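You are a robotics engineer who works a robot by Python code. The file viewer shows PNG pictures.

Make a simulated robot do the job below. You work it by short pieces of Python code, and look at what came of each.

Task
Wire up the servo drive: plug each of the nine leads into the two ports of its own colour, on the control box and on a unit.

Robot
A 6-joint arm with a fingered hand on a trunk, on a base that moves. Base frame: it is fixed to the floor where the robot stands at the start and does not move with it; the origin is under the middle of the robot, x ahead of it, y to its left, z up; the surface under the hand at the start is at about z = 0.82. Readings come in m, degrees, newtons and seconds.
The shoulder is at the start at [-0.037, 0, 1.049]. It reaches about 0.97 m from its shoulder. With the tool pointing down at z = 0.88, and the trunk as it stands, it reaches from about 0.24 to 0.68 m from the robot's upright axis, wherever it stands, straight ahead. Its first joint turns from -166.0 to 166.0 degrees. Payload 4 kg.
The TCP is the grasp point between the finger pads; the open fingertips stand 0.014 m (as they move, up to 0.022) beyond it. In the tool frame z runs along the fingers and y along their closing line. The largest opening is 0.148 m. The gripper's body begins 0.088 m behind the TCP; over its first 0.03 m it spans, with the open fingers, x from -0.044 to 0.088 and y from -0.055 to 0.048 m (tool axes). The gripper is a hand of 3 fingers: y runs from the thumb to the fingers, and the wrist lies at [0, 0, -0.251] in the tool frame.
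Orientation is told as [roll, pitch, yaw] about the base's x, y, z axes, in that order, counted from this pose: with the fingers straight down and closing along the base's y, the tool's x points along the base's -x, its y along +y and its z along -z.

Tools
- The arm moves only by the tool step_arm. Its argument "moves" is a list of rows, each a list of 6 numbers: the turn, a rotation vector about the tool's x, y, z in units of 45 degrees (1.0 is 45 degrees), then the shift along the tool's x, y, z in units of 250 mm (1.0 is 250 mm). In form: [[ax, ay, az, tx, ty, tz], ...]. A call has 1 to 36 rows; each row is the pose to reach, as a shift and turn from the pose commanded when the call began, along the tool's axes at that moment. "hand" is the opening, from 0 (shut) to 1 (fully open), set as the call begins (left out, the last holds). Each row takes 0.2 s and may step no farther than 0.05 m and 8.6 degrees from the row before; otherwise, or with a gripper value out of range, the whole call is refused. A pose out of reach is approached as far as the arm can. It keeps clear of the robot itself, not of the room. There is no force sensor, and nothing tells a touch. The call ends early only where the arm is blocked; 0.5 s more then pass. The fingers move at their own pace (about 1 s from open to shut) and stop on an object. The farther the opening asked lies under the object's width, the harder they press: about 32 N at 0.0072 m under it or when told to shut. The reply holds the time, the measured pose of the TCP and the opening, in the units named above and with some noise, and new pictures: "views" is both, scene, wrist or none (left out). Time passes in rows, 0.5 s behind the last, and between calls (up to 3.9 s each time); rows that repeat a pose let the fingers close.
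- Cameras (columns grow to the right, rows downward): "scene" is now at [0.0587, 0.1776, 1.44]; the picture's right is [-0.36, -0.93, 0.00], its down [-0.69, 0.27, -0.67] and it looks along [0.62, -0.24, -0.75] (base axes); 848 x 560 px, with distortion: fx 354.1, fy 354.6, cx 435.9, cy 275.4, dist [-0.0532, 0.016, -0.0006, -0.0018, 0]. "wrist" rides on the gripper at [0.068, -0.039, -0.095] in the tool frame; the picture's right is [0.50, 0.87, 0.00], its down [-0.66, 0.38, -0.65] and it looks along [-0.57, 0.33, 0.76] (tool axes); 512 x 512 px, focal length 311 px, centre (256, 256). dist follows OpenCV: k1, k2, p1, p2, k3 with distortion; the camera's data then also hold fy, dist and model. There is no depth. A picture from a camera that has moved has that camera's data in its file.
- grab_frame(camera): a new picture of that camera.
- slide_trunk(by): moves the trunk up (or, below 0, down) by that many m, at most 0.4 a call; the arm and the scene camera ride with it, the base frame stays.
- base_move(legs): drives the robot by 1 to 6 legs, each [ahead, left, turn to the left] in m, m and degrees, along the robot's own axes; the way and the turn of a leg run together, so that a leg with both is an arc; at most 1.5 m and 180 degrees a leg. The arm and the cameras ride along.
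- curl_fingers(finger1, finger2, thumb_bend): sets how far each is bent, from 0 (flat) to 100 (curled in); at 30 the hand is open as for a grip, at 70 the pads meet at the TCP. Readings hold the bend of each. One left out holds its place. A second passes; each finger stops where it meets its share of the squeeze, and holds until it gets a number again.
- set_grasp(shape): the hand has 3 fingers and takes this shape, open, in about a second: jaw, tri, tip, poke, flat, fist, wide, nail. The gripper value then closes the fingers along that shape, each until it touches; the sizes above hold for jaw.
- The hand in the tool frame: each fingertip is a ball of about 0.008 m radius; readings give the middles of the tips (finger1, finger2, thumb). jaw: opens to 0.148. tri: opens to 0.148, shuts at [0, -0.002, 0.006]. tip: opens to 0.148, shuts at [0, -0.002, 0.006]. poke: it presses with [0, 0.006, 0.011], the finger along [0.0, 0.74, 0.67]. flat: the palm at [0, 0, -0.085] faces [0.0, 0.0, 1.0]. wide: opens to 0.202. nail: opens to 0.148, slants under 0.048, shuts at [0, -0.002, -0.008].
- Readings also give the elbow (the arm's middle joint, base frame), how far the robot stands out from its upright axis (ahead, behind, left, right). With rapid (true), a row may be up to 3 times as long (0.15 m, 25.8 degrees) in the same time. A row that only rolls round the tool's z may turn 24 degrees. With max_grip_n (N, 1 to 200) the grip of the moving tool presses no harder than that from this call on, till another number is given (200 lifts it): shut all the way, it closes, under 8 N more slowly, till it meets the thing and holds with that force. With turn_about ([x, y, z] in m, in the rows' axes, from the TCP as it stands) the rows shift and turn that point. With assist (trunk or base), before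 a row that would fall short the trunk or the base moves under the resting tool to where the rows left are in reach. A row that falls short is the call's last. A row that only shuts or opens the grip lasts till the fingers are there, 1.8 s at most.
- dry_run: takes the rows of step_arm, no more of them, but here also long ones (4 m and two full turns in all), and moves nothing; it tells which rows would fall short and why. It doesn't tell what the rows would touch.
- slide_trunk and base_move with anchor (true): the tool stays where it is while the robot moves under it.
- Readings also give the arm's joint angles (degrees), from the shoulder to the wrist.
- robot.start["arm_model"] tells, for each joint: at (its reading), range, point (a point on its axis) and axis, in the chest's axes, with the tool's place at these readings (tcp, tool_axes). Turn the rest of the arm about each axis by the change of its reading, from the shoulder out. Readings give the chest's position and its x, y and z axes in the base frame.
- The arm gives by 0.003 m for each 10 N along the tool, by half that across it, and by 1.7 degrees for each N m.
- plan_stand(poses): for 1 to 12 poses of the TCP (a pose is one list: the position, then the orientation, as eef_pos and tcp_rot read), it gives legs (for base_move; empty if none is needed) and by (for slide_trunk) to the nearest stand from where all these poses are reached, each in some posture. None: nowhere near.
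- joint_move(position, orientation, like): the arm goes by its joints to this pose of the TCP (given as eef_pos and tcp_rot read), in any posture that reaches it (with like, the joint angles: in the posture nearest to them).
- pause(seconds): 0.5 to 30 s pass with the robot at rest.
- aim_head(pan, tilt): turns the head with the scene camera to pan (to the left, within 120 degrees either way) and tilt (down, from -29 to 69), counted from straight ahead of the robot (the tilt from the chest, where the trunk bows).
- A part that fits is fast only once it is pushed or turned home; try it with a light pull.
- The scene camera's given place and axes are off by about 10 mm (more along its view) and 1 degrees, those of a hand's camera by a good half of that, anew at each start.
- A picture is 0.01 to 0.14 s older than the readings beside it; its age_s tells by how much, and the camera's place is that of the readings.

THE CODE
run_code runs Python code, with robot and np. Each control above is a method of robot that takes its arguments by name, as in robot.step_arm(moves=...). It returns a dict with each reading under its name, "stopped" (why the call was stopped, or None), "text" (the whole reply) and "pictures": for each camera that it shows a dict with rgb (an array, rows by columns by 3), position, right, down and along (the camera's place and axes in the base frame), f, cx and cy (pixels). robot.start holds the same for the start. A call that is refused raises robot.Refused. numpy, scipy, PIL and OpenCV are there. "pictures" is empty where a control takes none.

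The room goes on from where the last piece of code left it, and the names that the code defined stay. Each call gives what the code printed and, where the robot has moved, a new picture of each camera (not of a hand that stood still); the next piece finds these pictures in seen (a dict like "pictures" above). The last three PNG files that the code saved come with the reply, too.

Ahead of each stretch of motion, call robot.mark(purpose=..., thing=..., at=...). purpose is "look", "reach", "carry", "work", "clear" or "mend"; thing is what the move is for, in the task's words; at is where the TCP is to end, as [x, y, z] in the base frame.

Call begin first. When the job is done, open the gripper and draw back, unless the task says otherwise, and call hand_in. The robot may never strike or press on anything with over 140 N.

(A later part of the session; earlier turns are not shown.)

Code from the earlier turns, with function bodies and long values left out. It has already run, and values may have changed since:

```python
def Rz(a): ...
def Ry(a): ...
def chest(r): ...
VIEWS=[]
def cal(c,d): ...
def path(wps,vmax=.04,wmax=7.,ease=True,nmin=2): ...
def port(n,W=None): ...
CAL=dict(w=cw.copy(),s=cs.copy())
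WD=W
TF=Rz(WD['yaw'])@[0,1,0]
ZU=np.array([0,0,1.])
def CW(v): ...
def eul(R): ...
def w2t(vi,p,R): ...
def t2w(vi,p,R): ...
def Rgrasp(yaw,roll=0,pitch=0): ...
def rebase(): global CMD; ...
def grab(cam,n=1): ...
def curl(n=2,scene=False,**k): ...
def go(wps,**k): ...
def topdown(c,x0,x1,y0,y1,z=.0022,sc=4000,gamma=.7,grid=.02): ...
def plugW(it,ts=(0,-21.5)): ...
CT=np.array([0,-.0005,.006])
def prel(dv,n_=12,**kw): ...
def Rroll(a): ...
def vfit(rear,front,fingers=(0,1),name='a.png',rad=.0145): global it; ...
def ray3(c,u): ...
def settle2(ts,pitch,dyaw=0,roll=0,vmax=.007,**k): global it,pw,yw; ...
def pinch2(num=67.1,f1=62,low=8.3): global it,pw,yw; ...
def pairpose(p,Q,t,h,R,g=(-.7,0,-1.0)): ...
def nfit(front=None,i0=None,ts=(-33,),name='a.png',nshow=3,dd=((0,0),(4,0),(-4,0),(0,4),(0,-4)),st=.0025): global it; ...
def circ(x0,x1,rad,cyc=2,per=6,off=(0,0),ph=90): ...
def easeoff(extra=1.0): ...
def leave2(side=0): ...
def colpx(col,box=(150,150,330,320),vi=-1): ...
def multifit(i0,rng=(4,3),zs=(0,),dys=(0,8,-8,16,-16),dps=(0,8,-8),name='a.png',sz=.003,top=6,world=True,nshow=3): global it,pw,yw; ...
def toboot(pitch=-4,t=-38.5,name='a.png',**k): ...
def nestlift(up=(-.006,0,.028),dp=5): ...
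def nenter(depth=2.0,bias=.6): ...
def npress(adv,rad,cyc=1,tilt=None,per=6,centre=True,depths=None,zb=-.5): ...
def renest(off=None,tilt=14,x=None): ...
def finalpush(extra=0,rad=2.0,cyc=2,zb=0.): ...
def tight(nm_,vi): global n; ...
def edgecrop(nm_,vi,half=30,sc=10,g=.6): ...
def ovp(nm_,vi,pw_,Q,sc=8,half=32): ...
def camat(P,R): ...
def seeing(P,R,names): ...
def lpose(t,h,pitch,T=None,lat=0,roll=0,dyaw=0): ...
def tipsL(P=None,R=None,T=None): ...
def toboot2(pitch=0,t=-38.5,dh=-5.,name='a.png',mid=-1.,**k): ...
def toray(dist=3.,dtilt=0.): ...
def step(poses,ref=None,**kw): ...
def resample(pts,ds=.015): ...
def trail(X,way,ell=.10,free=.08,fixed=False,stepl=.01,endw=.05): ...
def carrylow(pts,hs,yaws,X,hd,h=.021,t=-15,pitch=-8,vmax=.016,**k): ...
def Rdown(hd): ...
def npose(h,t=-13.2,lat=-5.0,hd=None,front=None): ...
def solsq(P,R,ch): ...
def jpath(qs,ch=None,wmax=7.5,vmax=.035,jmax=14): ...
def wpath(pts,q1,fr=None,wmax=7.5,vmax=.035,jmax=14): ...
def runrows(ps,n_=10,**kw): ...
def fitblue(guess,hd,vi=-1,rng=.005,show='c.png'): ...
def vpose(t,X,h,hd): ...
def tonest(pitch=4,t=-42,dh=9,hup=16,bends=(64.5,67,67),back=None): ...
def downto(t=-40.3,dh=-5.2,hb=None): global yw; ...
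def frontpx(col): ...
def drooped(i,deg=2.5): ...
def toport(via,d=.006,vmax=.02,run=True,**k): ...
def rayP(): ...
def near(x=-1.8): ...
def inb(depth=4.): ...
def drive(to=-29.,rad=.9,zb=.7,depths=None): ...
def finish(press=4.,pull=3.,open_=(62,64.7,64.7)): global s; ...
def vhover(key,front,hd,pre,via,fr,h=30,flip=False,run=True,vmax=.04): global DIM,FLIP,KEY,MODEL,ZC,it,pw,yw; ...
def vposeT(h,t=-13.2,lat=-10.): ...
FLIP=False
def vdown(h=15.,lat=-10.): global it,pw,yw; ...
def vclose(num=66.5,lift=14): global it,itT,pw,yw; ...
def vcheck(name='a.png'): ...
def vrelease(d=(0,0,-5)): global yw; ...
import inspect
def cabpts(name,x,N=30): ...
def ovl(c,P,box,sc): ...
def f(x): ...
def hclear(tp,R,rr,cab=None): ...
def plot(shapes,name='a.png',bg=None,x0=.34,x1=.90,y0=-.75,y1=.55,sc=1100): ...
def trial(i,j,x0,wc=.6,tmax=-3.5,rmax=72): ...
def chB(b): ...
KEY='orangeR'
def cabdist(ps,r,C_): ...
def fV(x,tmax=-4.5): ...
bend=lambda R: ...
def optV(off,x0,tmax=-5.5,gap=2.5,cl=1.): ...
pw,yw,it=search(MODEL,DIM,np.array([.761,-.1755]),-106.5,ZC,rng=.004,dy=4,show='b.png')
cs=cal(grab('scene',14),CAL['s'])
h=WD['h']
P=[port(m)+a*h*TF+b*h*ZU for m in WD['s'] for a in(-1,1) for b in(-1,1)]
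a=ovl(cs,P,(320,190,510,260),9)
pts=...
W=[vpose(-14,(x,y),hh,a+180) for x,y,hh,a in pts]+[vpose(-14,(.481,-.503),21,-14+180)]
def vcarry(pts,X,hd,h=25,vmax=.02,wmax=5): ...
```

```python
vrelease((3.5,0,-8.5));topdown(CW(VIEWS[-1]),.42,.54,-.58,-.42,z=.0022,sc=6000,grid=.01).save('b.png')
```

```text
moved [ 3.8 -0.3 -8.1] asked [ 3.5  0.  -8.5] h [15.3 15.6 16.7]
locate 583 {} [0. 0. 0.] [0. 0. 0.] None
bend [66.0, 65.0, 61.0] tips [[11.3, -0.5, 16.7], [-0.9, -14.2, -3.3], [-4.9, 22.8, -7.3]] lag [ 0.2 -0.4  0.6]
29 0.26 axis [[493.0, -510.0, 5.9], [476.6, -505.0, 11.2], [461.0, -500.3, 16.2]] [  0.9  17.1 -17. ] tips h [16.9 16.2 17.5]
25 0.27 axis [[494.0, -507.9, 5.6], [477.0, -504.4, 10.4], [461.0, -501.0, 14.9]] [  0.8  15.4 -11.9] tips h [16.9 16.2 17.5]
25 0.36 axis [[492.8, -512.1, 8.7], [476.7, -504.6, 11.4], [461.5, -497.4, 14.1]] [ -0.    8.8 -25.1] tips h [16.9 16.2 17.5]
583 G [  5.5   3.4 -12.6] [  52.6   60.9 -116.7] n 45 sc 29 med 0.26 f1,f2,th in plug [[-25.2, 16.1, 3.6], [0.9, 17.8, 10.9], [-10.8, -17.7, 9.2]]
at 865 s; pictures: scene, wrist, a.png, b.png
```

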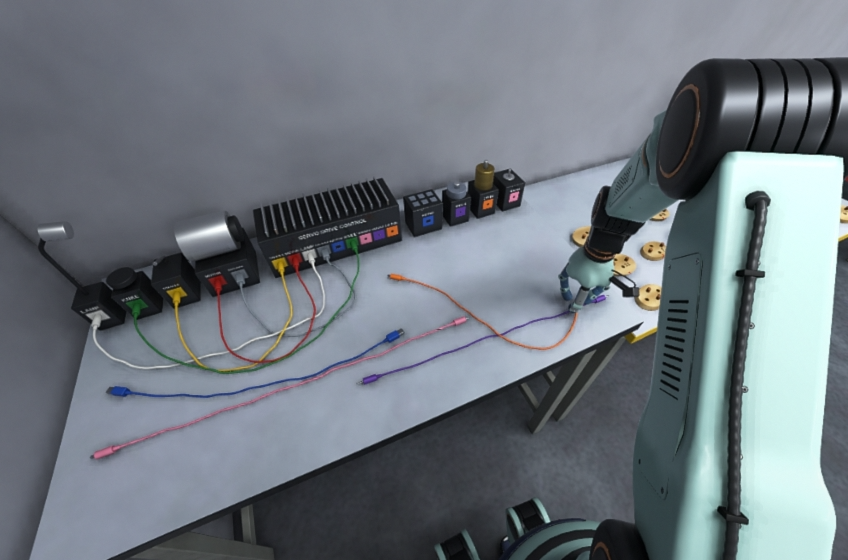

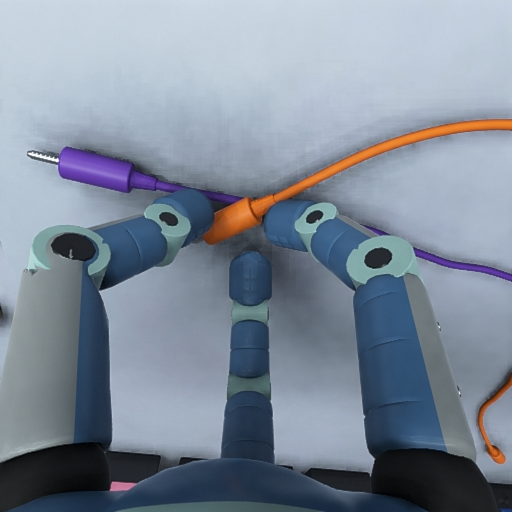

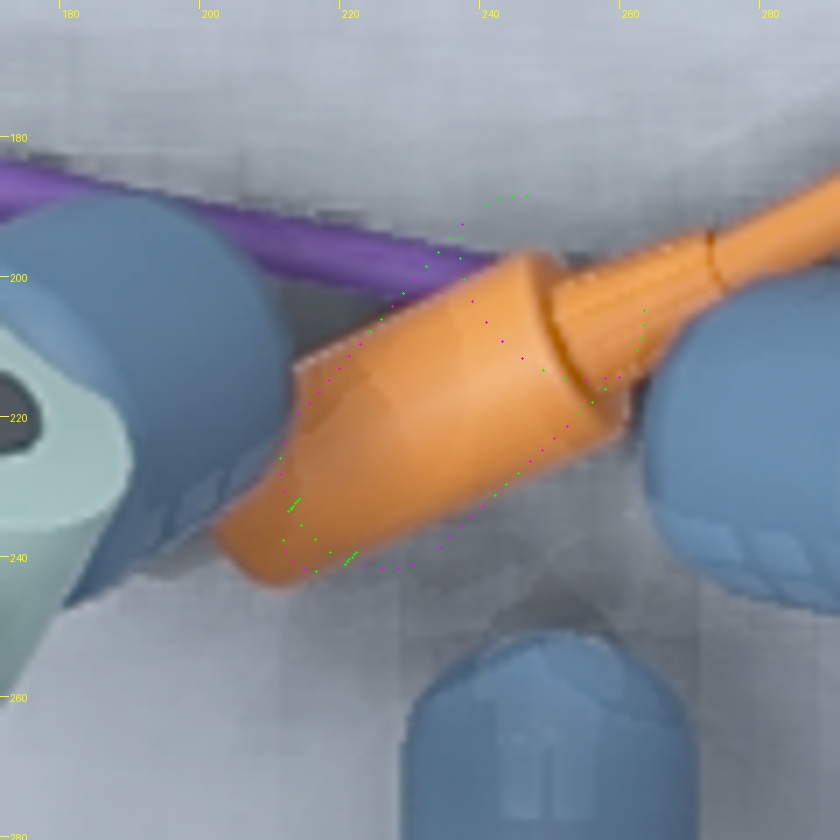

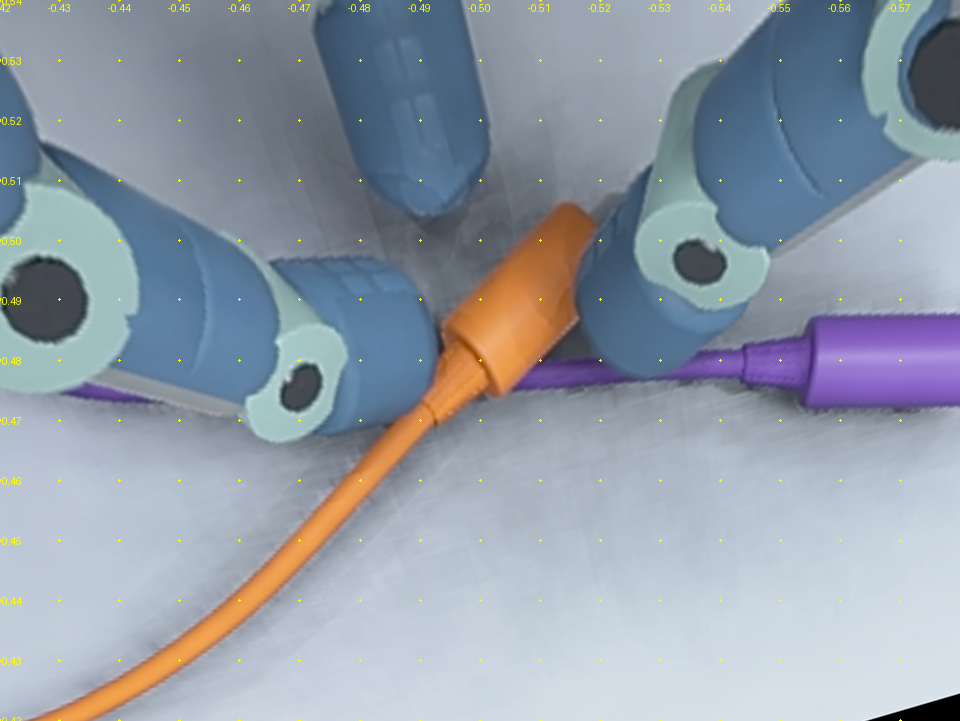

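```python
robot.mark(purpose='clear',thing='orange lead plug',at=[.48,-.50,.865]);rebase()
prel([(0,0,2),(0,0,6),(0,0,12),(0,0,18)],n_=10);topdown(CW(VIEWS[-1]),.40,.54,-.58,-.40,z=.008,sc=6000,grid=.01).save('b.png')
```

```text
moved [ 0.1  0.3 19. ] asked [ 0  0 18] h [35.9 36.4 36.1]
at 867 s; pictures: scene, wrist, b.png
```

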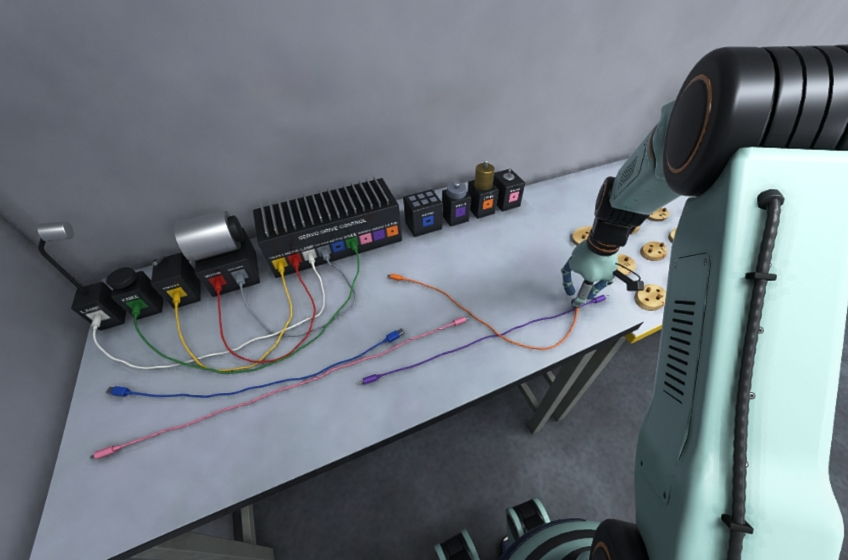

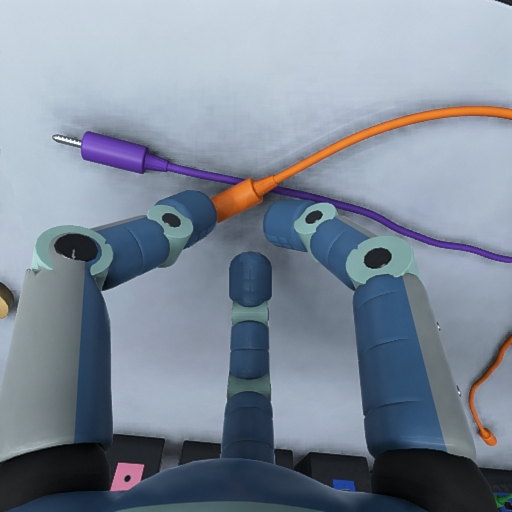

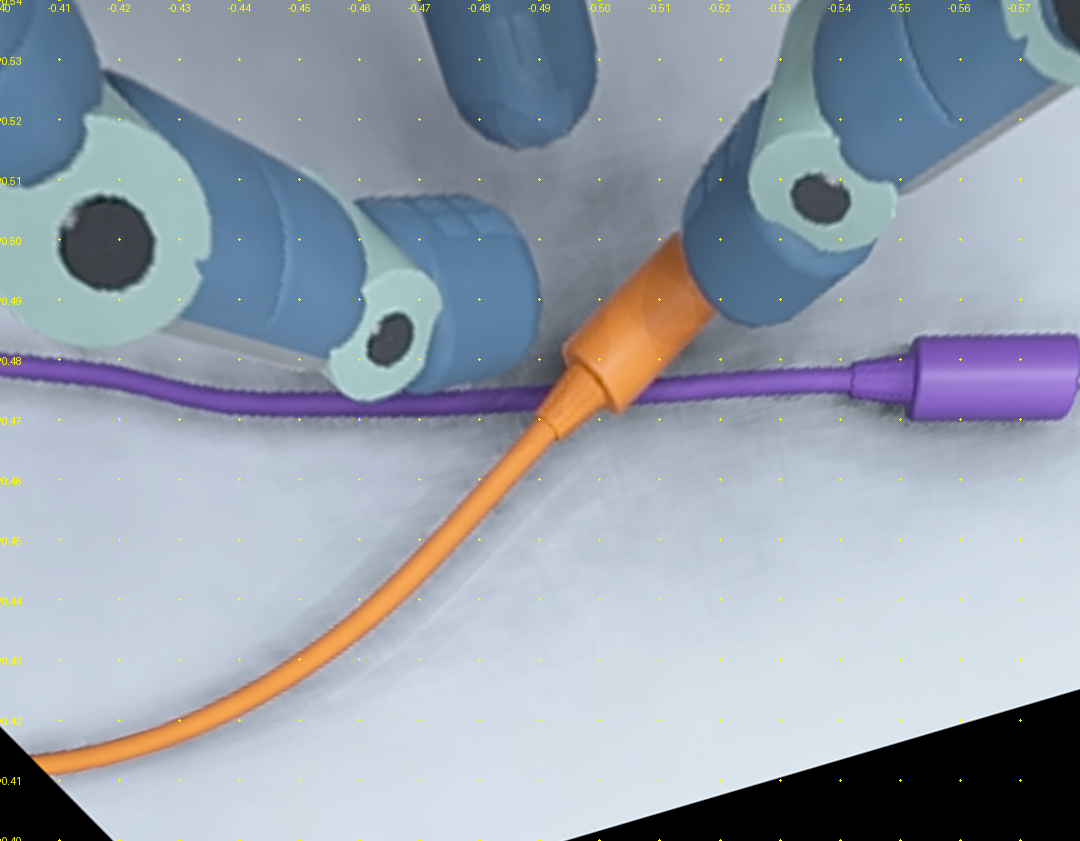

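```python
vi=len(VIEWS)-1;Qg=Rz(-44)@Ry(8);pg=np.array([.476,-.499,WD['zt']+.0108])+Qg[:,0]*.0264;p_,R_=w2t(vi,pg,Qg)
multifit(dict(vi=vi,p=p_,R=R_),rng=(3,3),zs=(0,),dys=(0,4,-4),dps=(0,4,-4),sz=.0007)
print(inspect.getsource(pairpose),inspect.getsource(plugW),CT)
```

```text
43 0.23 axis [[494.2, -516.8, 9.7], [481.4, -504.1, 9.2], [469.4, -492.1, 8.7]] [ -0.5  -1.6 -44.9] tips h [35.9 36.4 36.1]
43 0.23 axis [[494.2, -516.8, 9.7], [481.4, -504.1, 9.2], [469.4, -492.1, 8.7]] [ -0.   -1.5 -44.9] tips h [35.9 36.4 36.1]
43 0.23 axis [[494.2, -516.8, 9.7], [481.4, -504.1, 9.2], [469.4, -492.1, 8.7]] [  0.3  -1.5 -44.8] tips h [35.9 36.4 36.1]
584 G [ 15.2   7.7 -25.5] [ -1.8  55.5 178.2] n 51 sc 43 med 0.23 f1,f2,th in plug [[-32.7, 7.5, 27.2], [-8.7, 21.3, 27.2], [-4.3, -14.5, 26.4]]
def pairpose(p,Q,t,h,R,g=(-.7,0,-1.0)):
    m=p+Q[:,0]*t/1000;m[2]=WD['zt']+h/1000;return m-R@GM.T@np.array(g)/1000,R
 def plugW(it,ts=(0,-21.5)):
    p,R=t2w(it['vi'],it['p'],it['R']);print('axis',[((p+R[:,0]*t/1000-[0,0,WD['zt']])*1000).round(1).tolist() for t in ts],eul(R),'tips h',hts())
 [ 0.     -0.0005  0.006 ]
at 867 s; pictures: a.png
```

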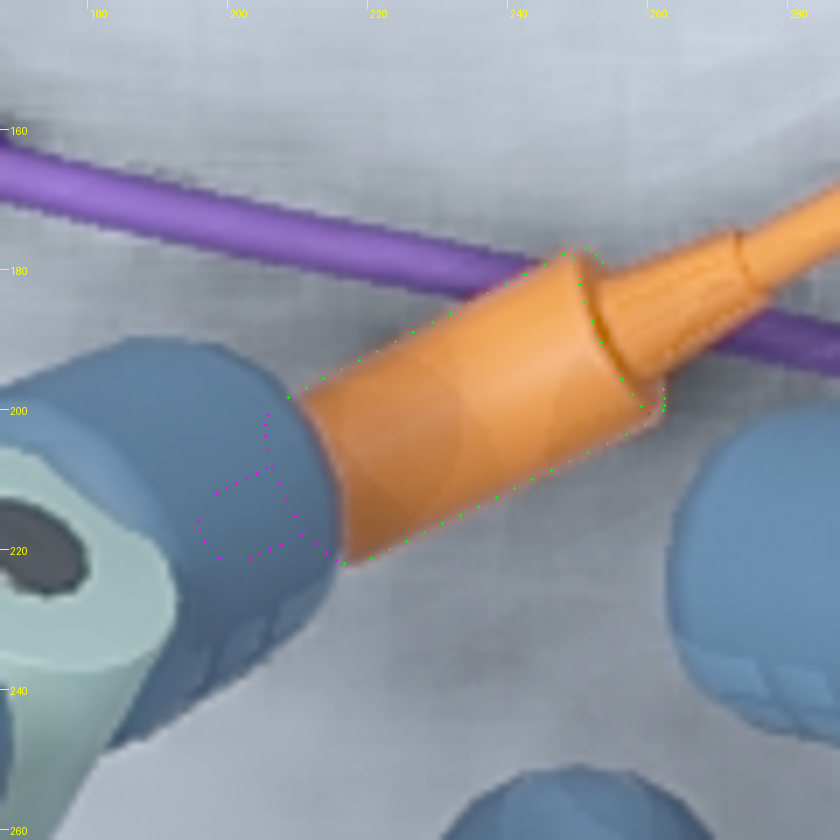

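```python
cs=cal(grab('scene',14),CAL['s']);topdown(cs,.38,.80,-.62,-.04,z=.003,sc=2600).save('a.png')
X0=resample(np.array([(.686,-.44),(.705,-.35),(.72,-.28),(.735,-.18),(.752,-.07),(.77,.02),(.78,.105)]))
way=[(p[0],p[1]) for p in pts]+[(.484,-.504)]
for ell in (.09,.11,.13):
    out=trail(X0,way,ell,free=.08);X=out[-1][1];print(ell,round(out[-1][0]),X[:,0].min().round(3),X[X[:,0].argmin()].round(3),X[-1].round(3))
```

```text
0.09 -23 0.422 [ 0.422 -0.446] [ 0.726 -0.131]
0.11 -41 0.433 [ 0.433 -0.418] [ 0.735 -0.119]
0.13 -69 0.463 [ 0.463 -0.417] [ 0.769 -0.09 ]
at 867 s; pictures: a.png
```

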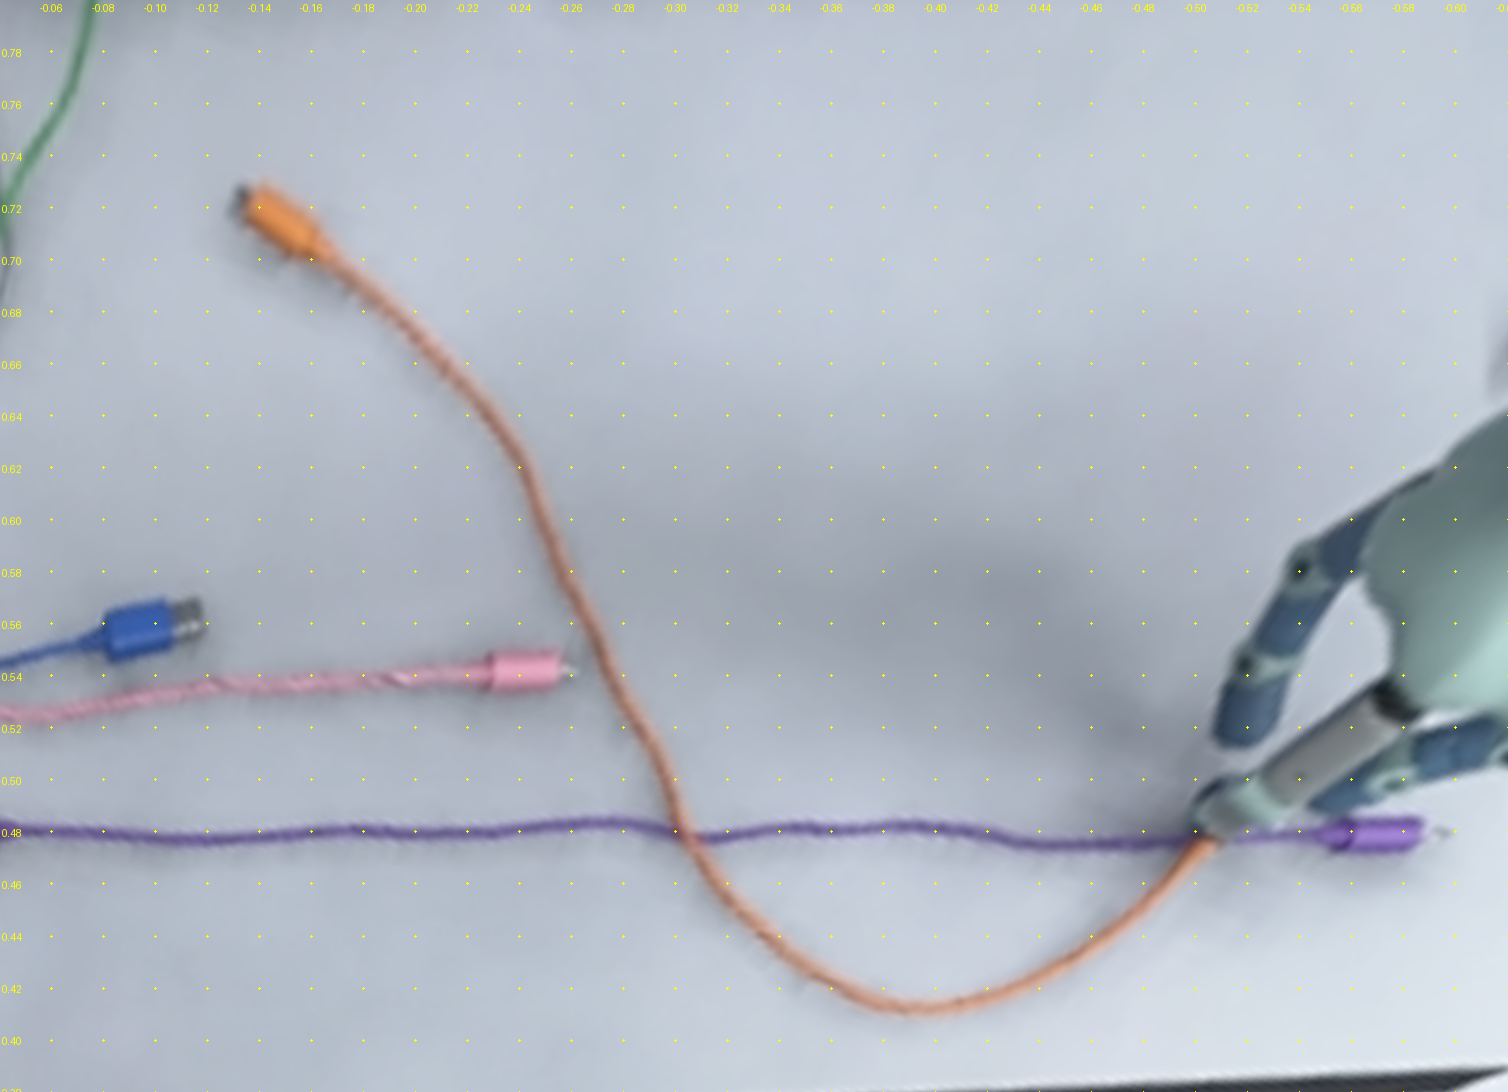

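```python
XO=resample(np.array([(.484,-.507),(.452,-.476),(.425,-.44),(.413,-.395),(.422,-.358),(.45,-.322),(.48,-.303),(.54,-.275),(.60,-.25),(.65,-.216),(.69,-.18),(.722,-.138)]));print(len(XO)*.015)
sh=[XO]
for way in ([(.484,-.46)],[(.484,-.43)],[(.484,-.40)],[(.52,-.47),(.51,-.43),(.484,-.43)],[(.54,-.47),(.53,-.42),(.486,-.42)],[(.52,-.45),(.51,-.40),(.486,-.40)]):
  for ell in (.10,.115):
    out=trail(XO,way,ell,free=.05);X=out[-1][1];print(way,ell,round(out[-1][0]),X[X[:,0].argmin()].round(3),X[-1].round(3))
  sh.append(X)
plot(sh,bg=cs,y1=0,y0=-.65,x1=.8,sc=1800)
```

```text
0.57
[(0.484, -0.46)] 0.1 -9 [ 0.395 -0.396] [ 0.723 -0.138]
[(0.484, -0.46)] 0.115 -15 [ 0.396 -0.376] [ 0.724 -0.139]
[(0.484, -0.43)] 0.1 7 [ 0.388 -0.386] [ 0.723 -0.138]
[(0.484, -0.43)] 0.115 -4 [ 0.388 -0.36 ] [ 0.724 -0.139]
[(0.484, -0.4)] 0.1 21 [ 0.384 -0.362] [ 0.723 -0.139]
[(0.484, -0.4)] 0.115 5 [ 0.382 -0.344] [ 0.724 -0.139]
[(0.52, -0.47), (0.51, -0.43), (0.484, -0.43)] 0.1 3 [ 0.388 -0.382] [ 0.723 -0.139]
[(0.52, -0.47), (0.51, -0.43), (0.484, -0.43)] 0.115 -8 [ 0.388 -0.356] [ 0.724 -0.139]
[(0.54, -0.47), (0.53, -0.42), (0.486, -0.42)] 0.1 8 [ 0.387 -0.365] [ 0.723 -0.139]
[(0.54, -0.47), (0.53, -0.42), (0.486, -0.42)] 0.115 -4 [ 0.387 -0.352] [ 0.725 -0.14 ]
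[(0.52, -0.45), (0.51, -0.4), (0.486, -0.4)] 0.1 20 [ 0.385 -0.361] [ 0.723 -0.139]
[(0.52, -0.45), (0.51, -0.4), (0.486, -0.4)] 0.115 3 [ 0.383 -0.342] [ 0.725 -0.14 ]
at 867 s; pictures: a.png
```

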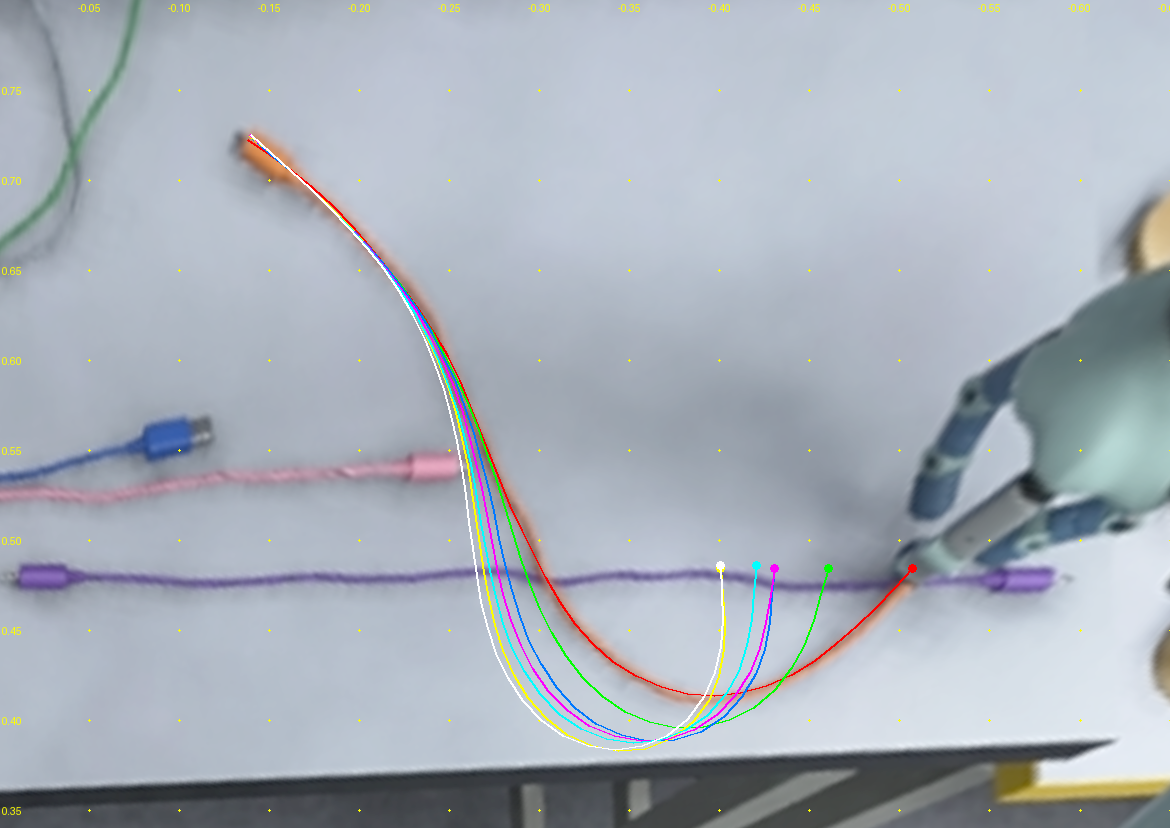

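```python
robot.mark(purpose='mend',thing='orange lead plug',at=[.485,-.507,.84]);itW=dict(it)
curl(finger1=68.3,finger2=68.3,thumb_bend=60.3,n=1)
rebase();ps=path([vposeT(31),vposeT(24),vposeT(18.8)],vmax=.008,wmax=6);print(len(ps));runrows(ps,max_grip_n=5)
multifit(itW,rng=(2,2),dys=(0,4,-4),dps=(0,4),sz=.0007,nshow=2);print(tipsL())
```

```text
locate 585 {} [0. 0. 0.] [0. 0. 0.] None
bend [68.0, 68.0, 60.0] tips [[8.6, 0.2, 13.8], [-0.2, -9.8, -0.5], [-4.3, 23.4, -7.1]] lag [0.3 0.3 0.8]
9
miss [-1.  -3.3 -2.1] [-0.   0.2 -0.1] [35.2, 37.1, 0.0, 98.0, 8.2, 38.1, -86.5] fingers [68.0, 68.0, 60.0] 0.0193 [[10.0, 5.5, 5.5], [-9.6, 5.8, 5.8999999999999995], [0.3, -26.8, 6.0]]
56 0.17 axis [[494.2, -517.9, 8.2], [481.0, -505.7, 9.0], [468.5, -494.2, 9.7]] [ -0.7   2.4 -42.9] tips h [11.2 10.7 10.7]
55 0.18 axis [[494.2, -518.0, 8.2], [481.0, -505.7, 8.9], [468.6, -494.2, 9.6]] [ -0.4   2.3 -42.9] tips h [11.2 10.7 10.7]
586 G [-3.1  0.5 -9.6] [  40.3   47.  -128.9] n 67 sc 56 med 0.17 f1,f2,th in plug [[-21.9, 14.0, 2.2], [-2.4, 13.6, 2.6], [-13.4, -18.7, 1.7]]
[[-21.9  14.   11.2]
 [ -2.3  13.6  10.7]
 [-13.3 -18.6  10.7]]
at 870 s; pictures: scene, wrist, a.png
```

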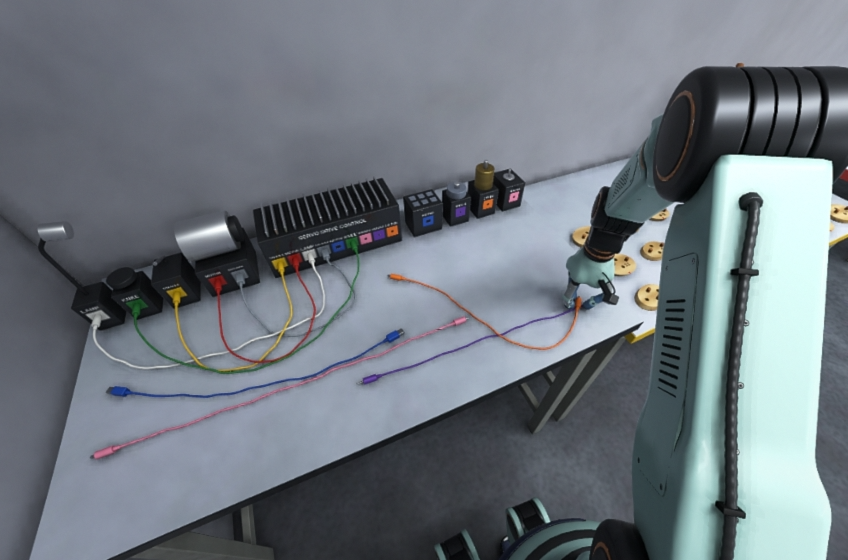

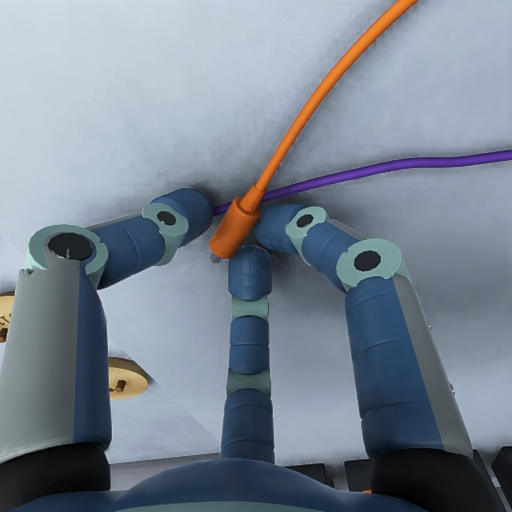

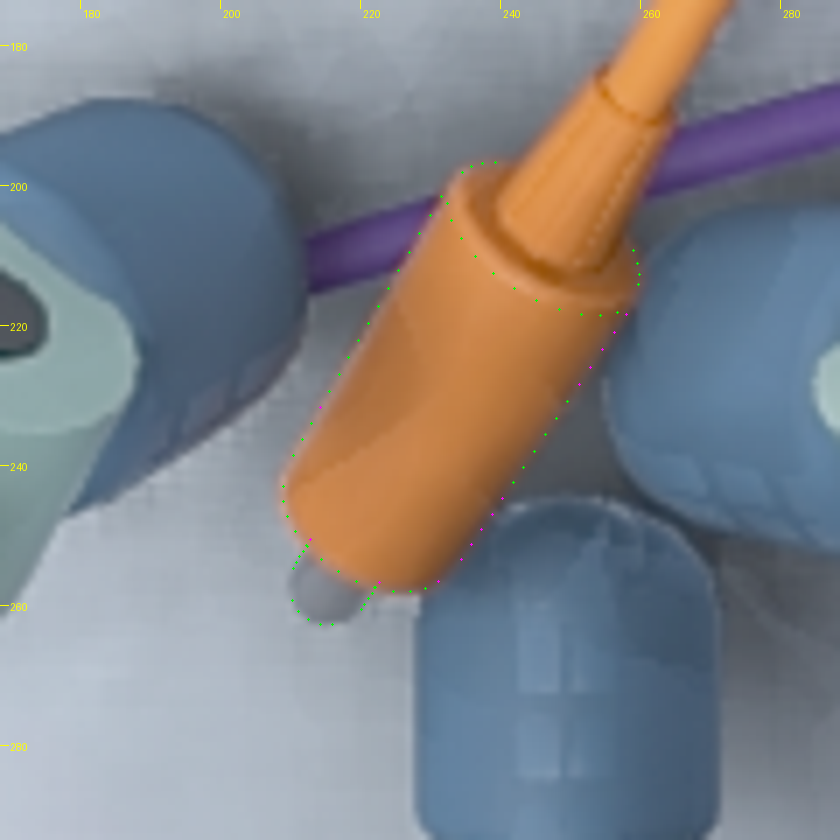

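```python
prel([(-.5,0,1.8)],n_=1);curl(thumb_bend=66.3,n=10)
multifit(it,rng=(2,3),dys=(0,4,-4),dps=(0,4,-4),sz=.0007,nshow=2);print(tipsL(),VIEWS[-1]['r']['fingertips']);itT=it
```

```text
moved [-0.1 -0.6  2.6] asked [-0.5  0.   1.8] h [13.8 13.3 13.3]
locate 588 {} [0. 0. 0.] [0. 0. 0.] None
bend [68.0, 68.0, 65.0] tips [[8.6, 0.2, 13.8], [-0.2, -9.8, -0.5], [-0.7, 15.4, -4.4]] lag [-1.3 -4.1 -1.4]
32 0.15 axis [[496.6, -516.1, 7.8], [483.6, -503.6, 9.1], [471.4, -491.9, 10.3]] [ -0.8   4.1 -44. ] tips h [13.8 13.3 11.7]
32 0.17 axis [[496.6, -516.1, 7.8], [483.6, -503.6, 9.1], [471.4, -491.9, 10.3]] [ -0.7   4.1 -43.9] tips h [13.8 13.3 11.7]
588 G [ 0.2 -2.9 -9.9] [  40.4   49.  -128.5] n 38 sc 32 med 0.15 f1,f2,th in plug [[-22.9, 9.9, 4.5], [-3.4, 9.8, 5.4], [-13.2, -13.6, 2.8]]
[[-22.6   9.9  13.8]
 [ -3.    9.9  13.3]
 [-12.8 -13.5  11.7]] [[0.01, 0.0055, 0.0055], [-0.0096, 0.0058, 0.0059], [-0.0001, -0.0178, 0.0076]]
at 872 s; pictures: scene, wrist, a.png
```

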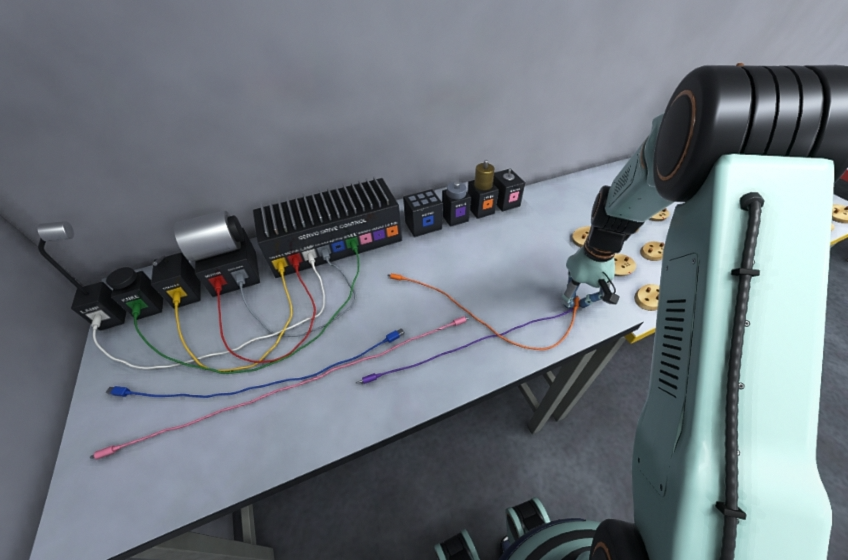

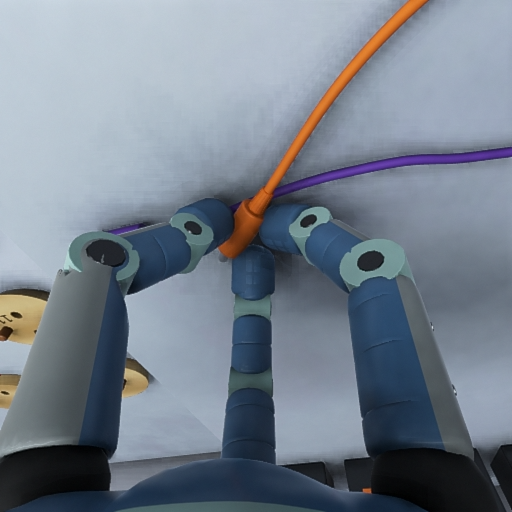

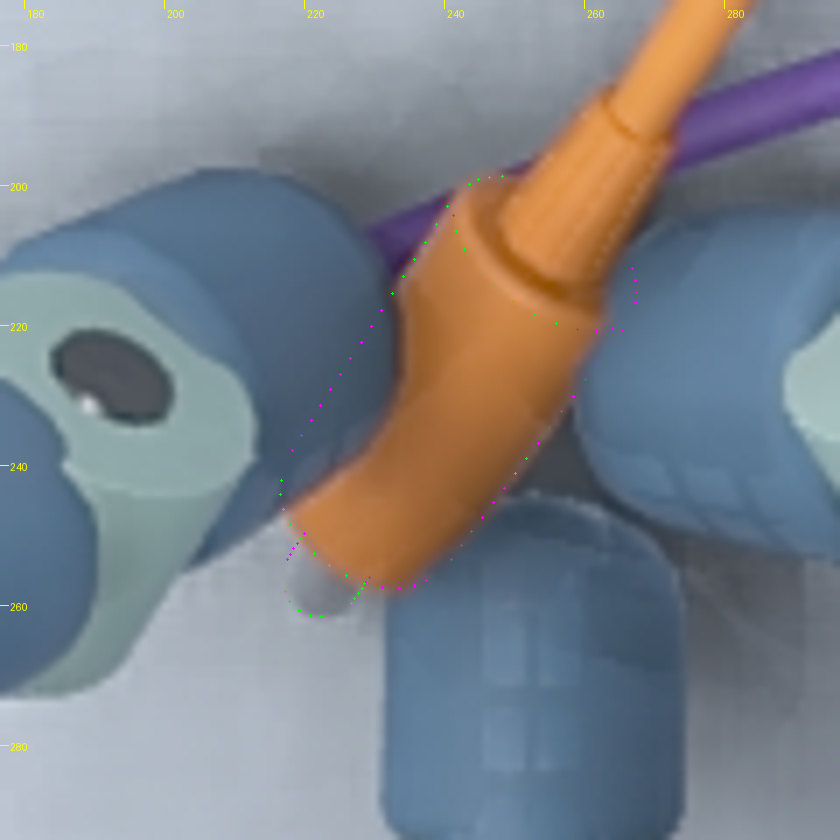

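```python
vcarry([(.4875,-.505,16,-43),(.493,-.485,23,-32),(.492,-.45,23,-14)],(.483,-.428),-3,h=19,vmax=.015)
topdown(CW(VIEWS[-1]),.37,.53,-.50,-.30,z=.0022,sc=5000,grid=.01).save('b.png')
```

```text
clearance mm: {'table': (7.0, 'thtip', 0)}
11 rows; q min [  28.   30.   98.    7.   33. -121.] max [ 35.  37. 109.   8.  39. -87.] err 0.0
locate 589 {} [0. 0. 0.] [0. 0. 0.] None
miss mm [ 2.6  2.5 -0.4] deg [ 0.1 -0.2 -0.1] lag [ 2.6  2.5 -0.4] bend [67.0, 68.0, 66.0] tips [[10.4, -1.5, 13.7], [0.2, -11.6, -0.6], [-0.6, 15.2, -3.3]]
30 0.23 axis [[499.4, -425.4, 18.8], [481.4, -425.3, 18.3], [464.4, -425.2, 17.8]] [-0.7 -1.7 -0.4] tips h [22.  22.8 22. ]
27 0.29 axis [[499.4, -424.7, 19.5], [481.4, -425.1, 18.6], [464.5, -425.5, 17.8]] [-0.3 -2.8  1.3] tips h [22.  22.8 22. ]
589 G [-0.6 -3.2 -9.1] [  38.1   43.7 -131.7] n 42 sc 30 med 0.23 f1,f2,th in plug [[-21.9, 12.1, 4.0], [-1.7, 11.1, 4.2], [-13.9, -12.9, 3.4]]
[67.0, 68.0, 66.0] [[0.0099, 0.0075, 0.0071], [-0.0103, 0.0074, 0.0063], [0.0007, -0.0171, 0.0071]]
at 874 s; pictures: scene, wrist, a.png, b.png
```

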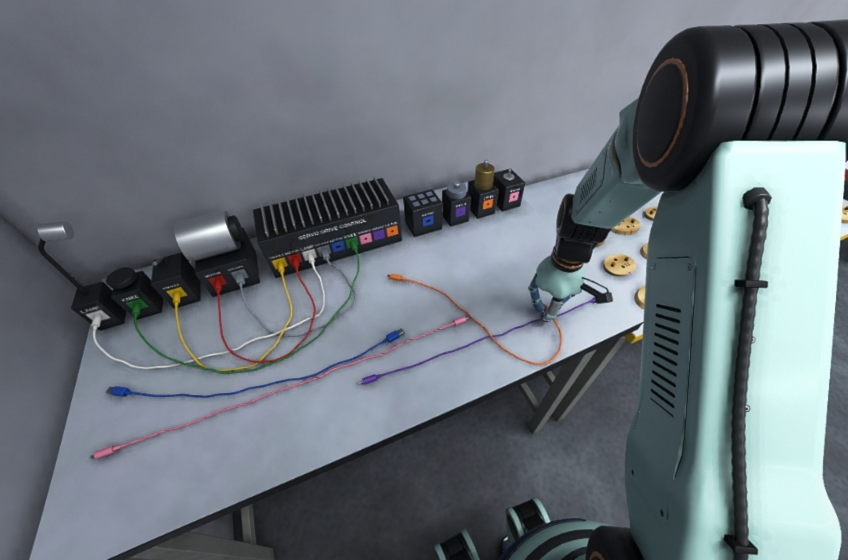

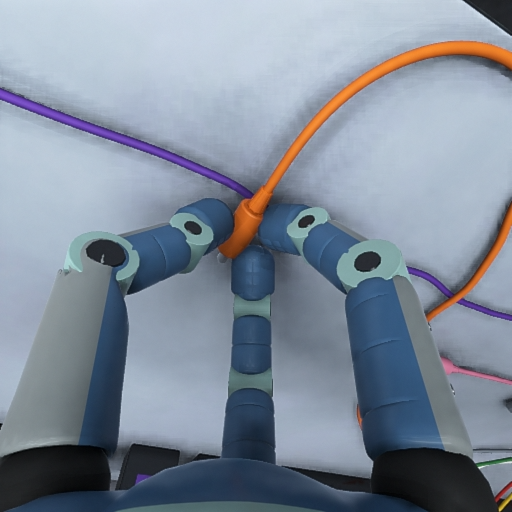

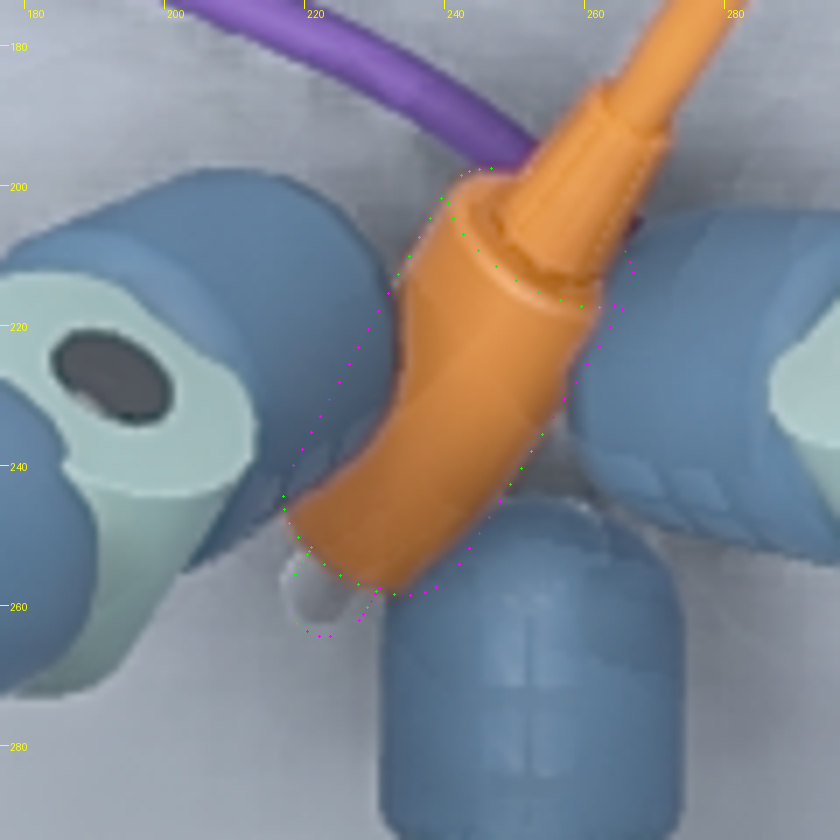

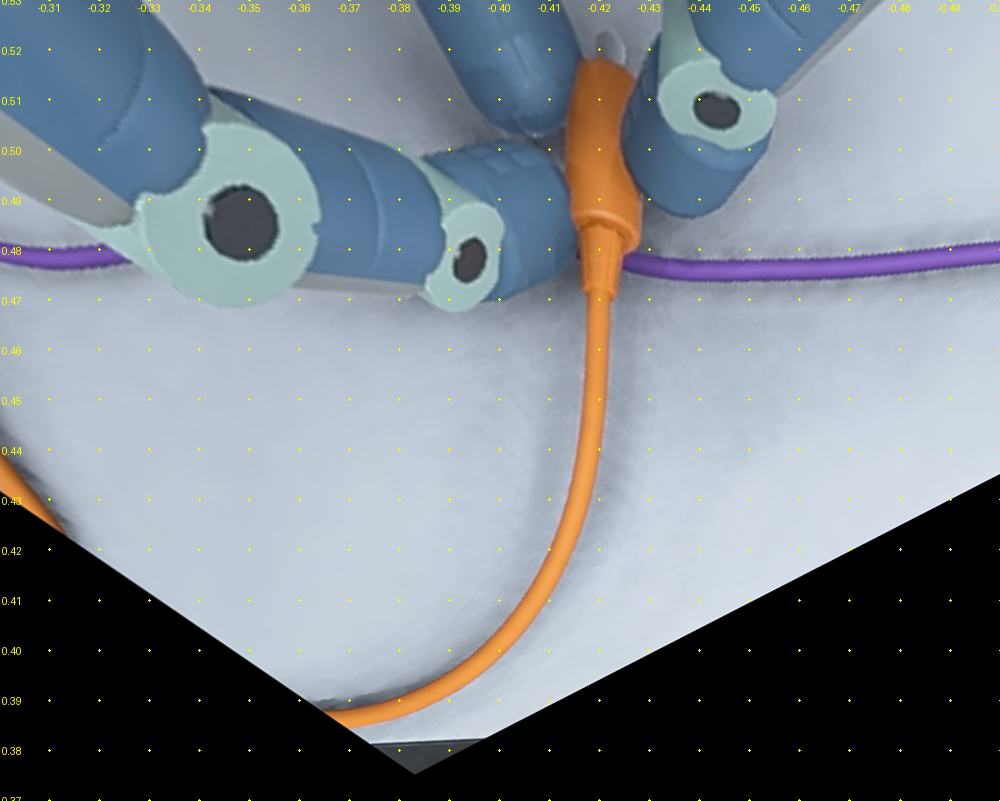

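```python
vrelease((-4,0,-7.5));topdown(CW(VIEWS[-1]),.42,.53,-.50,-.36,z=.008,sc=6000,grid=.01).save('b.png')
```

```text
moved [-6.5  1.6 -7.3] asked [-4.   0.  -7.5] h [14.6 16.5 16.1]
locate 591 {} [0. 0. 0.] [0. 0. 0.] None
bend [66.0, 65.0, 60.0] tips [[11.4, -1.4, 17.4], [-1.2, -14.2, -3.7], [-4.0, 21.9, -6.1]] lag [-2.4  1.8  0.3]
25 0.25 axis [[490.7, -428.9, 5.0], [473.4, -425.1, 8.5], [457.1, -421.5, 11.8]] [ -0.3  11.2 -12.4] tips h [15.9 15.1 16.1]
25 0.31 axis [[490.1, -427.1, 10.9], [472.1, -426.3, 10.1], [455.2, -425.5, 9.4]] [-0.6 -2.4 -2.7] tips h [15.9 15.1 16.1]
25 0.19 axis [[489.2, -429.7, 6.4], [471.5, -427.3, 9.2], [454.9, -425.1, 11.8]] [-0.7  8.8 -7.7] tips h [15.9 15.1 16.1]
591 G [  4.5   2.4 -13.5] [  37.8   61.2 -133.8] n 41 sc 25 med 0.25 f1,f2,th in plug [[-28.1, 14.0, 5.7], [-0.9, 17.2, 10.2], [-10.4, -17.8, 9.1]]
at 876 s; pictures: scene, wrist, a.png, b.png
```

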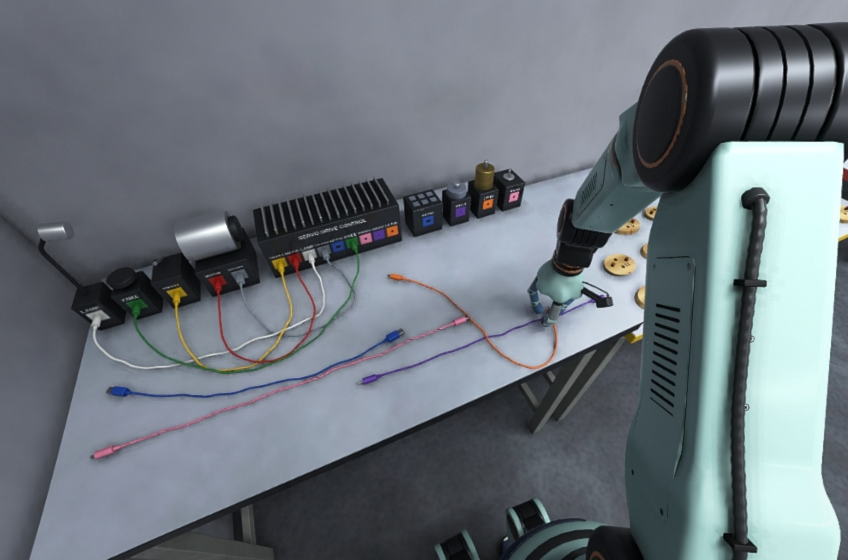

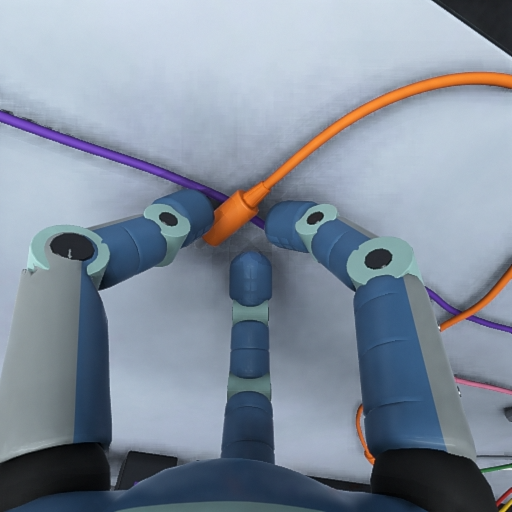

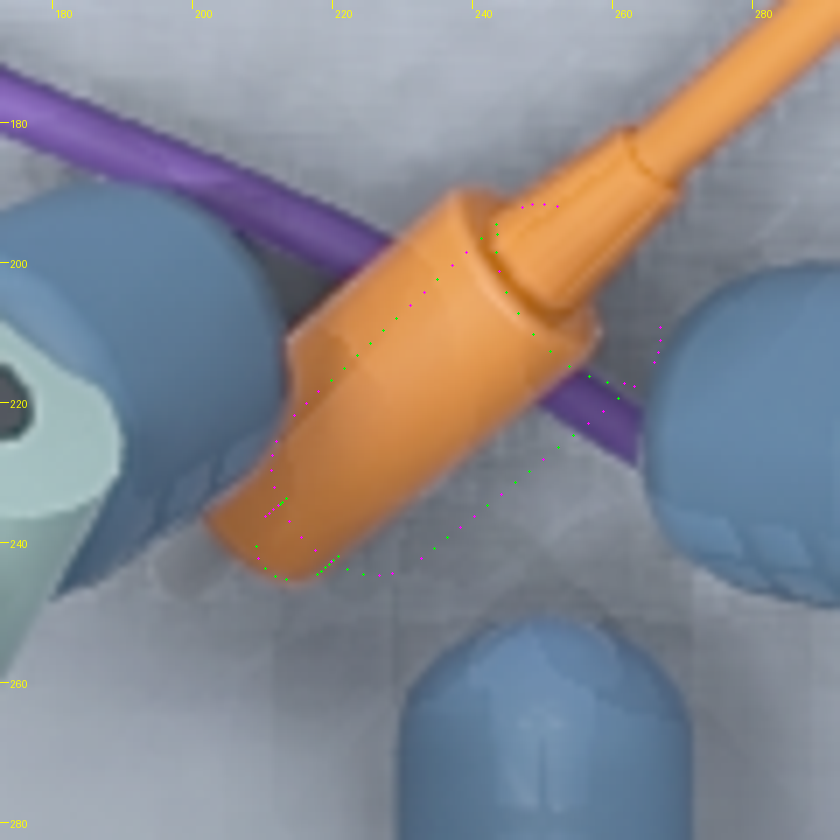

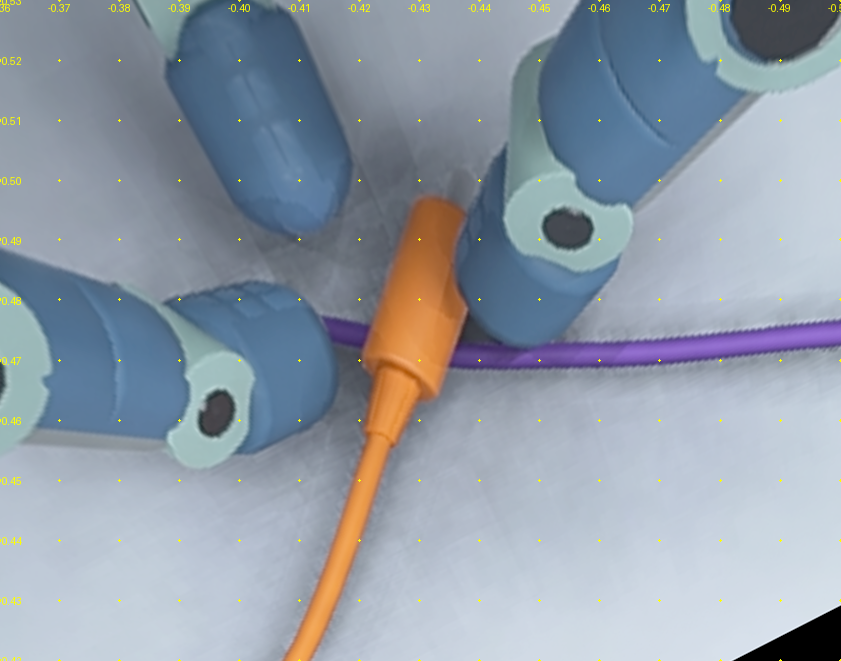

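```python
vi=len(VIEWS)-1;Qg=Rz(-17)@Ry(2);pg=np.array([.465,-.428,WD['zt']+.0108])+Qg[:,0]*.0264;p_,R_=w2t(vi,pg,Qg)
multifit(dict(vi=vi,p=p_,R=R_),rng=(3,3),zs=(0,),dys=(0,4,-4),dps=(0,4,-4),sz=.0007)
p,Q=t2w(it['vi'],it['p'],it['R']);R1=Rgrasp(eul(Q)[2],0,-1);print(solsq(pairpose(p,Q,-42,10,R1)[0],R1,chest(VIEWS[-1]['r'])))
```

```text
48 0.13 axis [[490.2, -436.0, 10.7], [473.4, -429.5, 9.6], [457.6, -423.3, 8.6]] [ -0.1  -3.4 -21.3] tips h [15.9 15.1 16.1]
48 0.12 axis [[490.1, -436.0, 10.7], [473.4, -429.5, 9.6], [457.6, -423.4, 8.7]] [  0.   -3.3 -21.2] tips h [15.9 15.1 16.1]
47 0.17 axis [[490.0, -436.0, 10.7], [473.3, -429.5, 9.8], [457.4, -423.4, 8.8]] [  0.2  -3.1 -21.1] tips h [15.9 15.1 16.1]
591 G [ -2.2   8.6 -13.3] [  16.2   52.1 -160.4] n 55 sc 48 med 0.13 f1,f2,th in plug [[-30.0, 16.6, 7.1], [-3.5, 24.1, 4.7], [-7.4, -12.0, 5.9]]
[]
at 876 s; pictures: a.png
```

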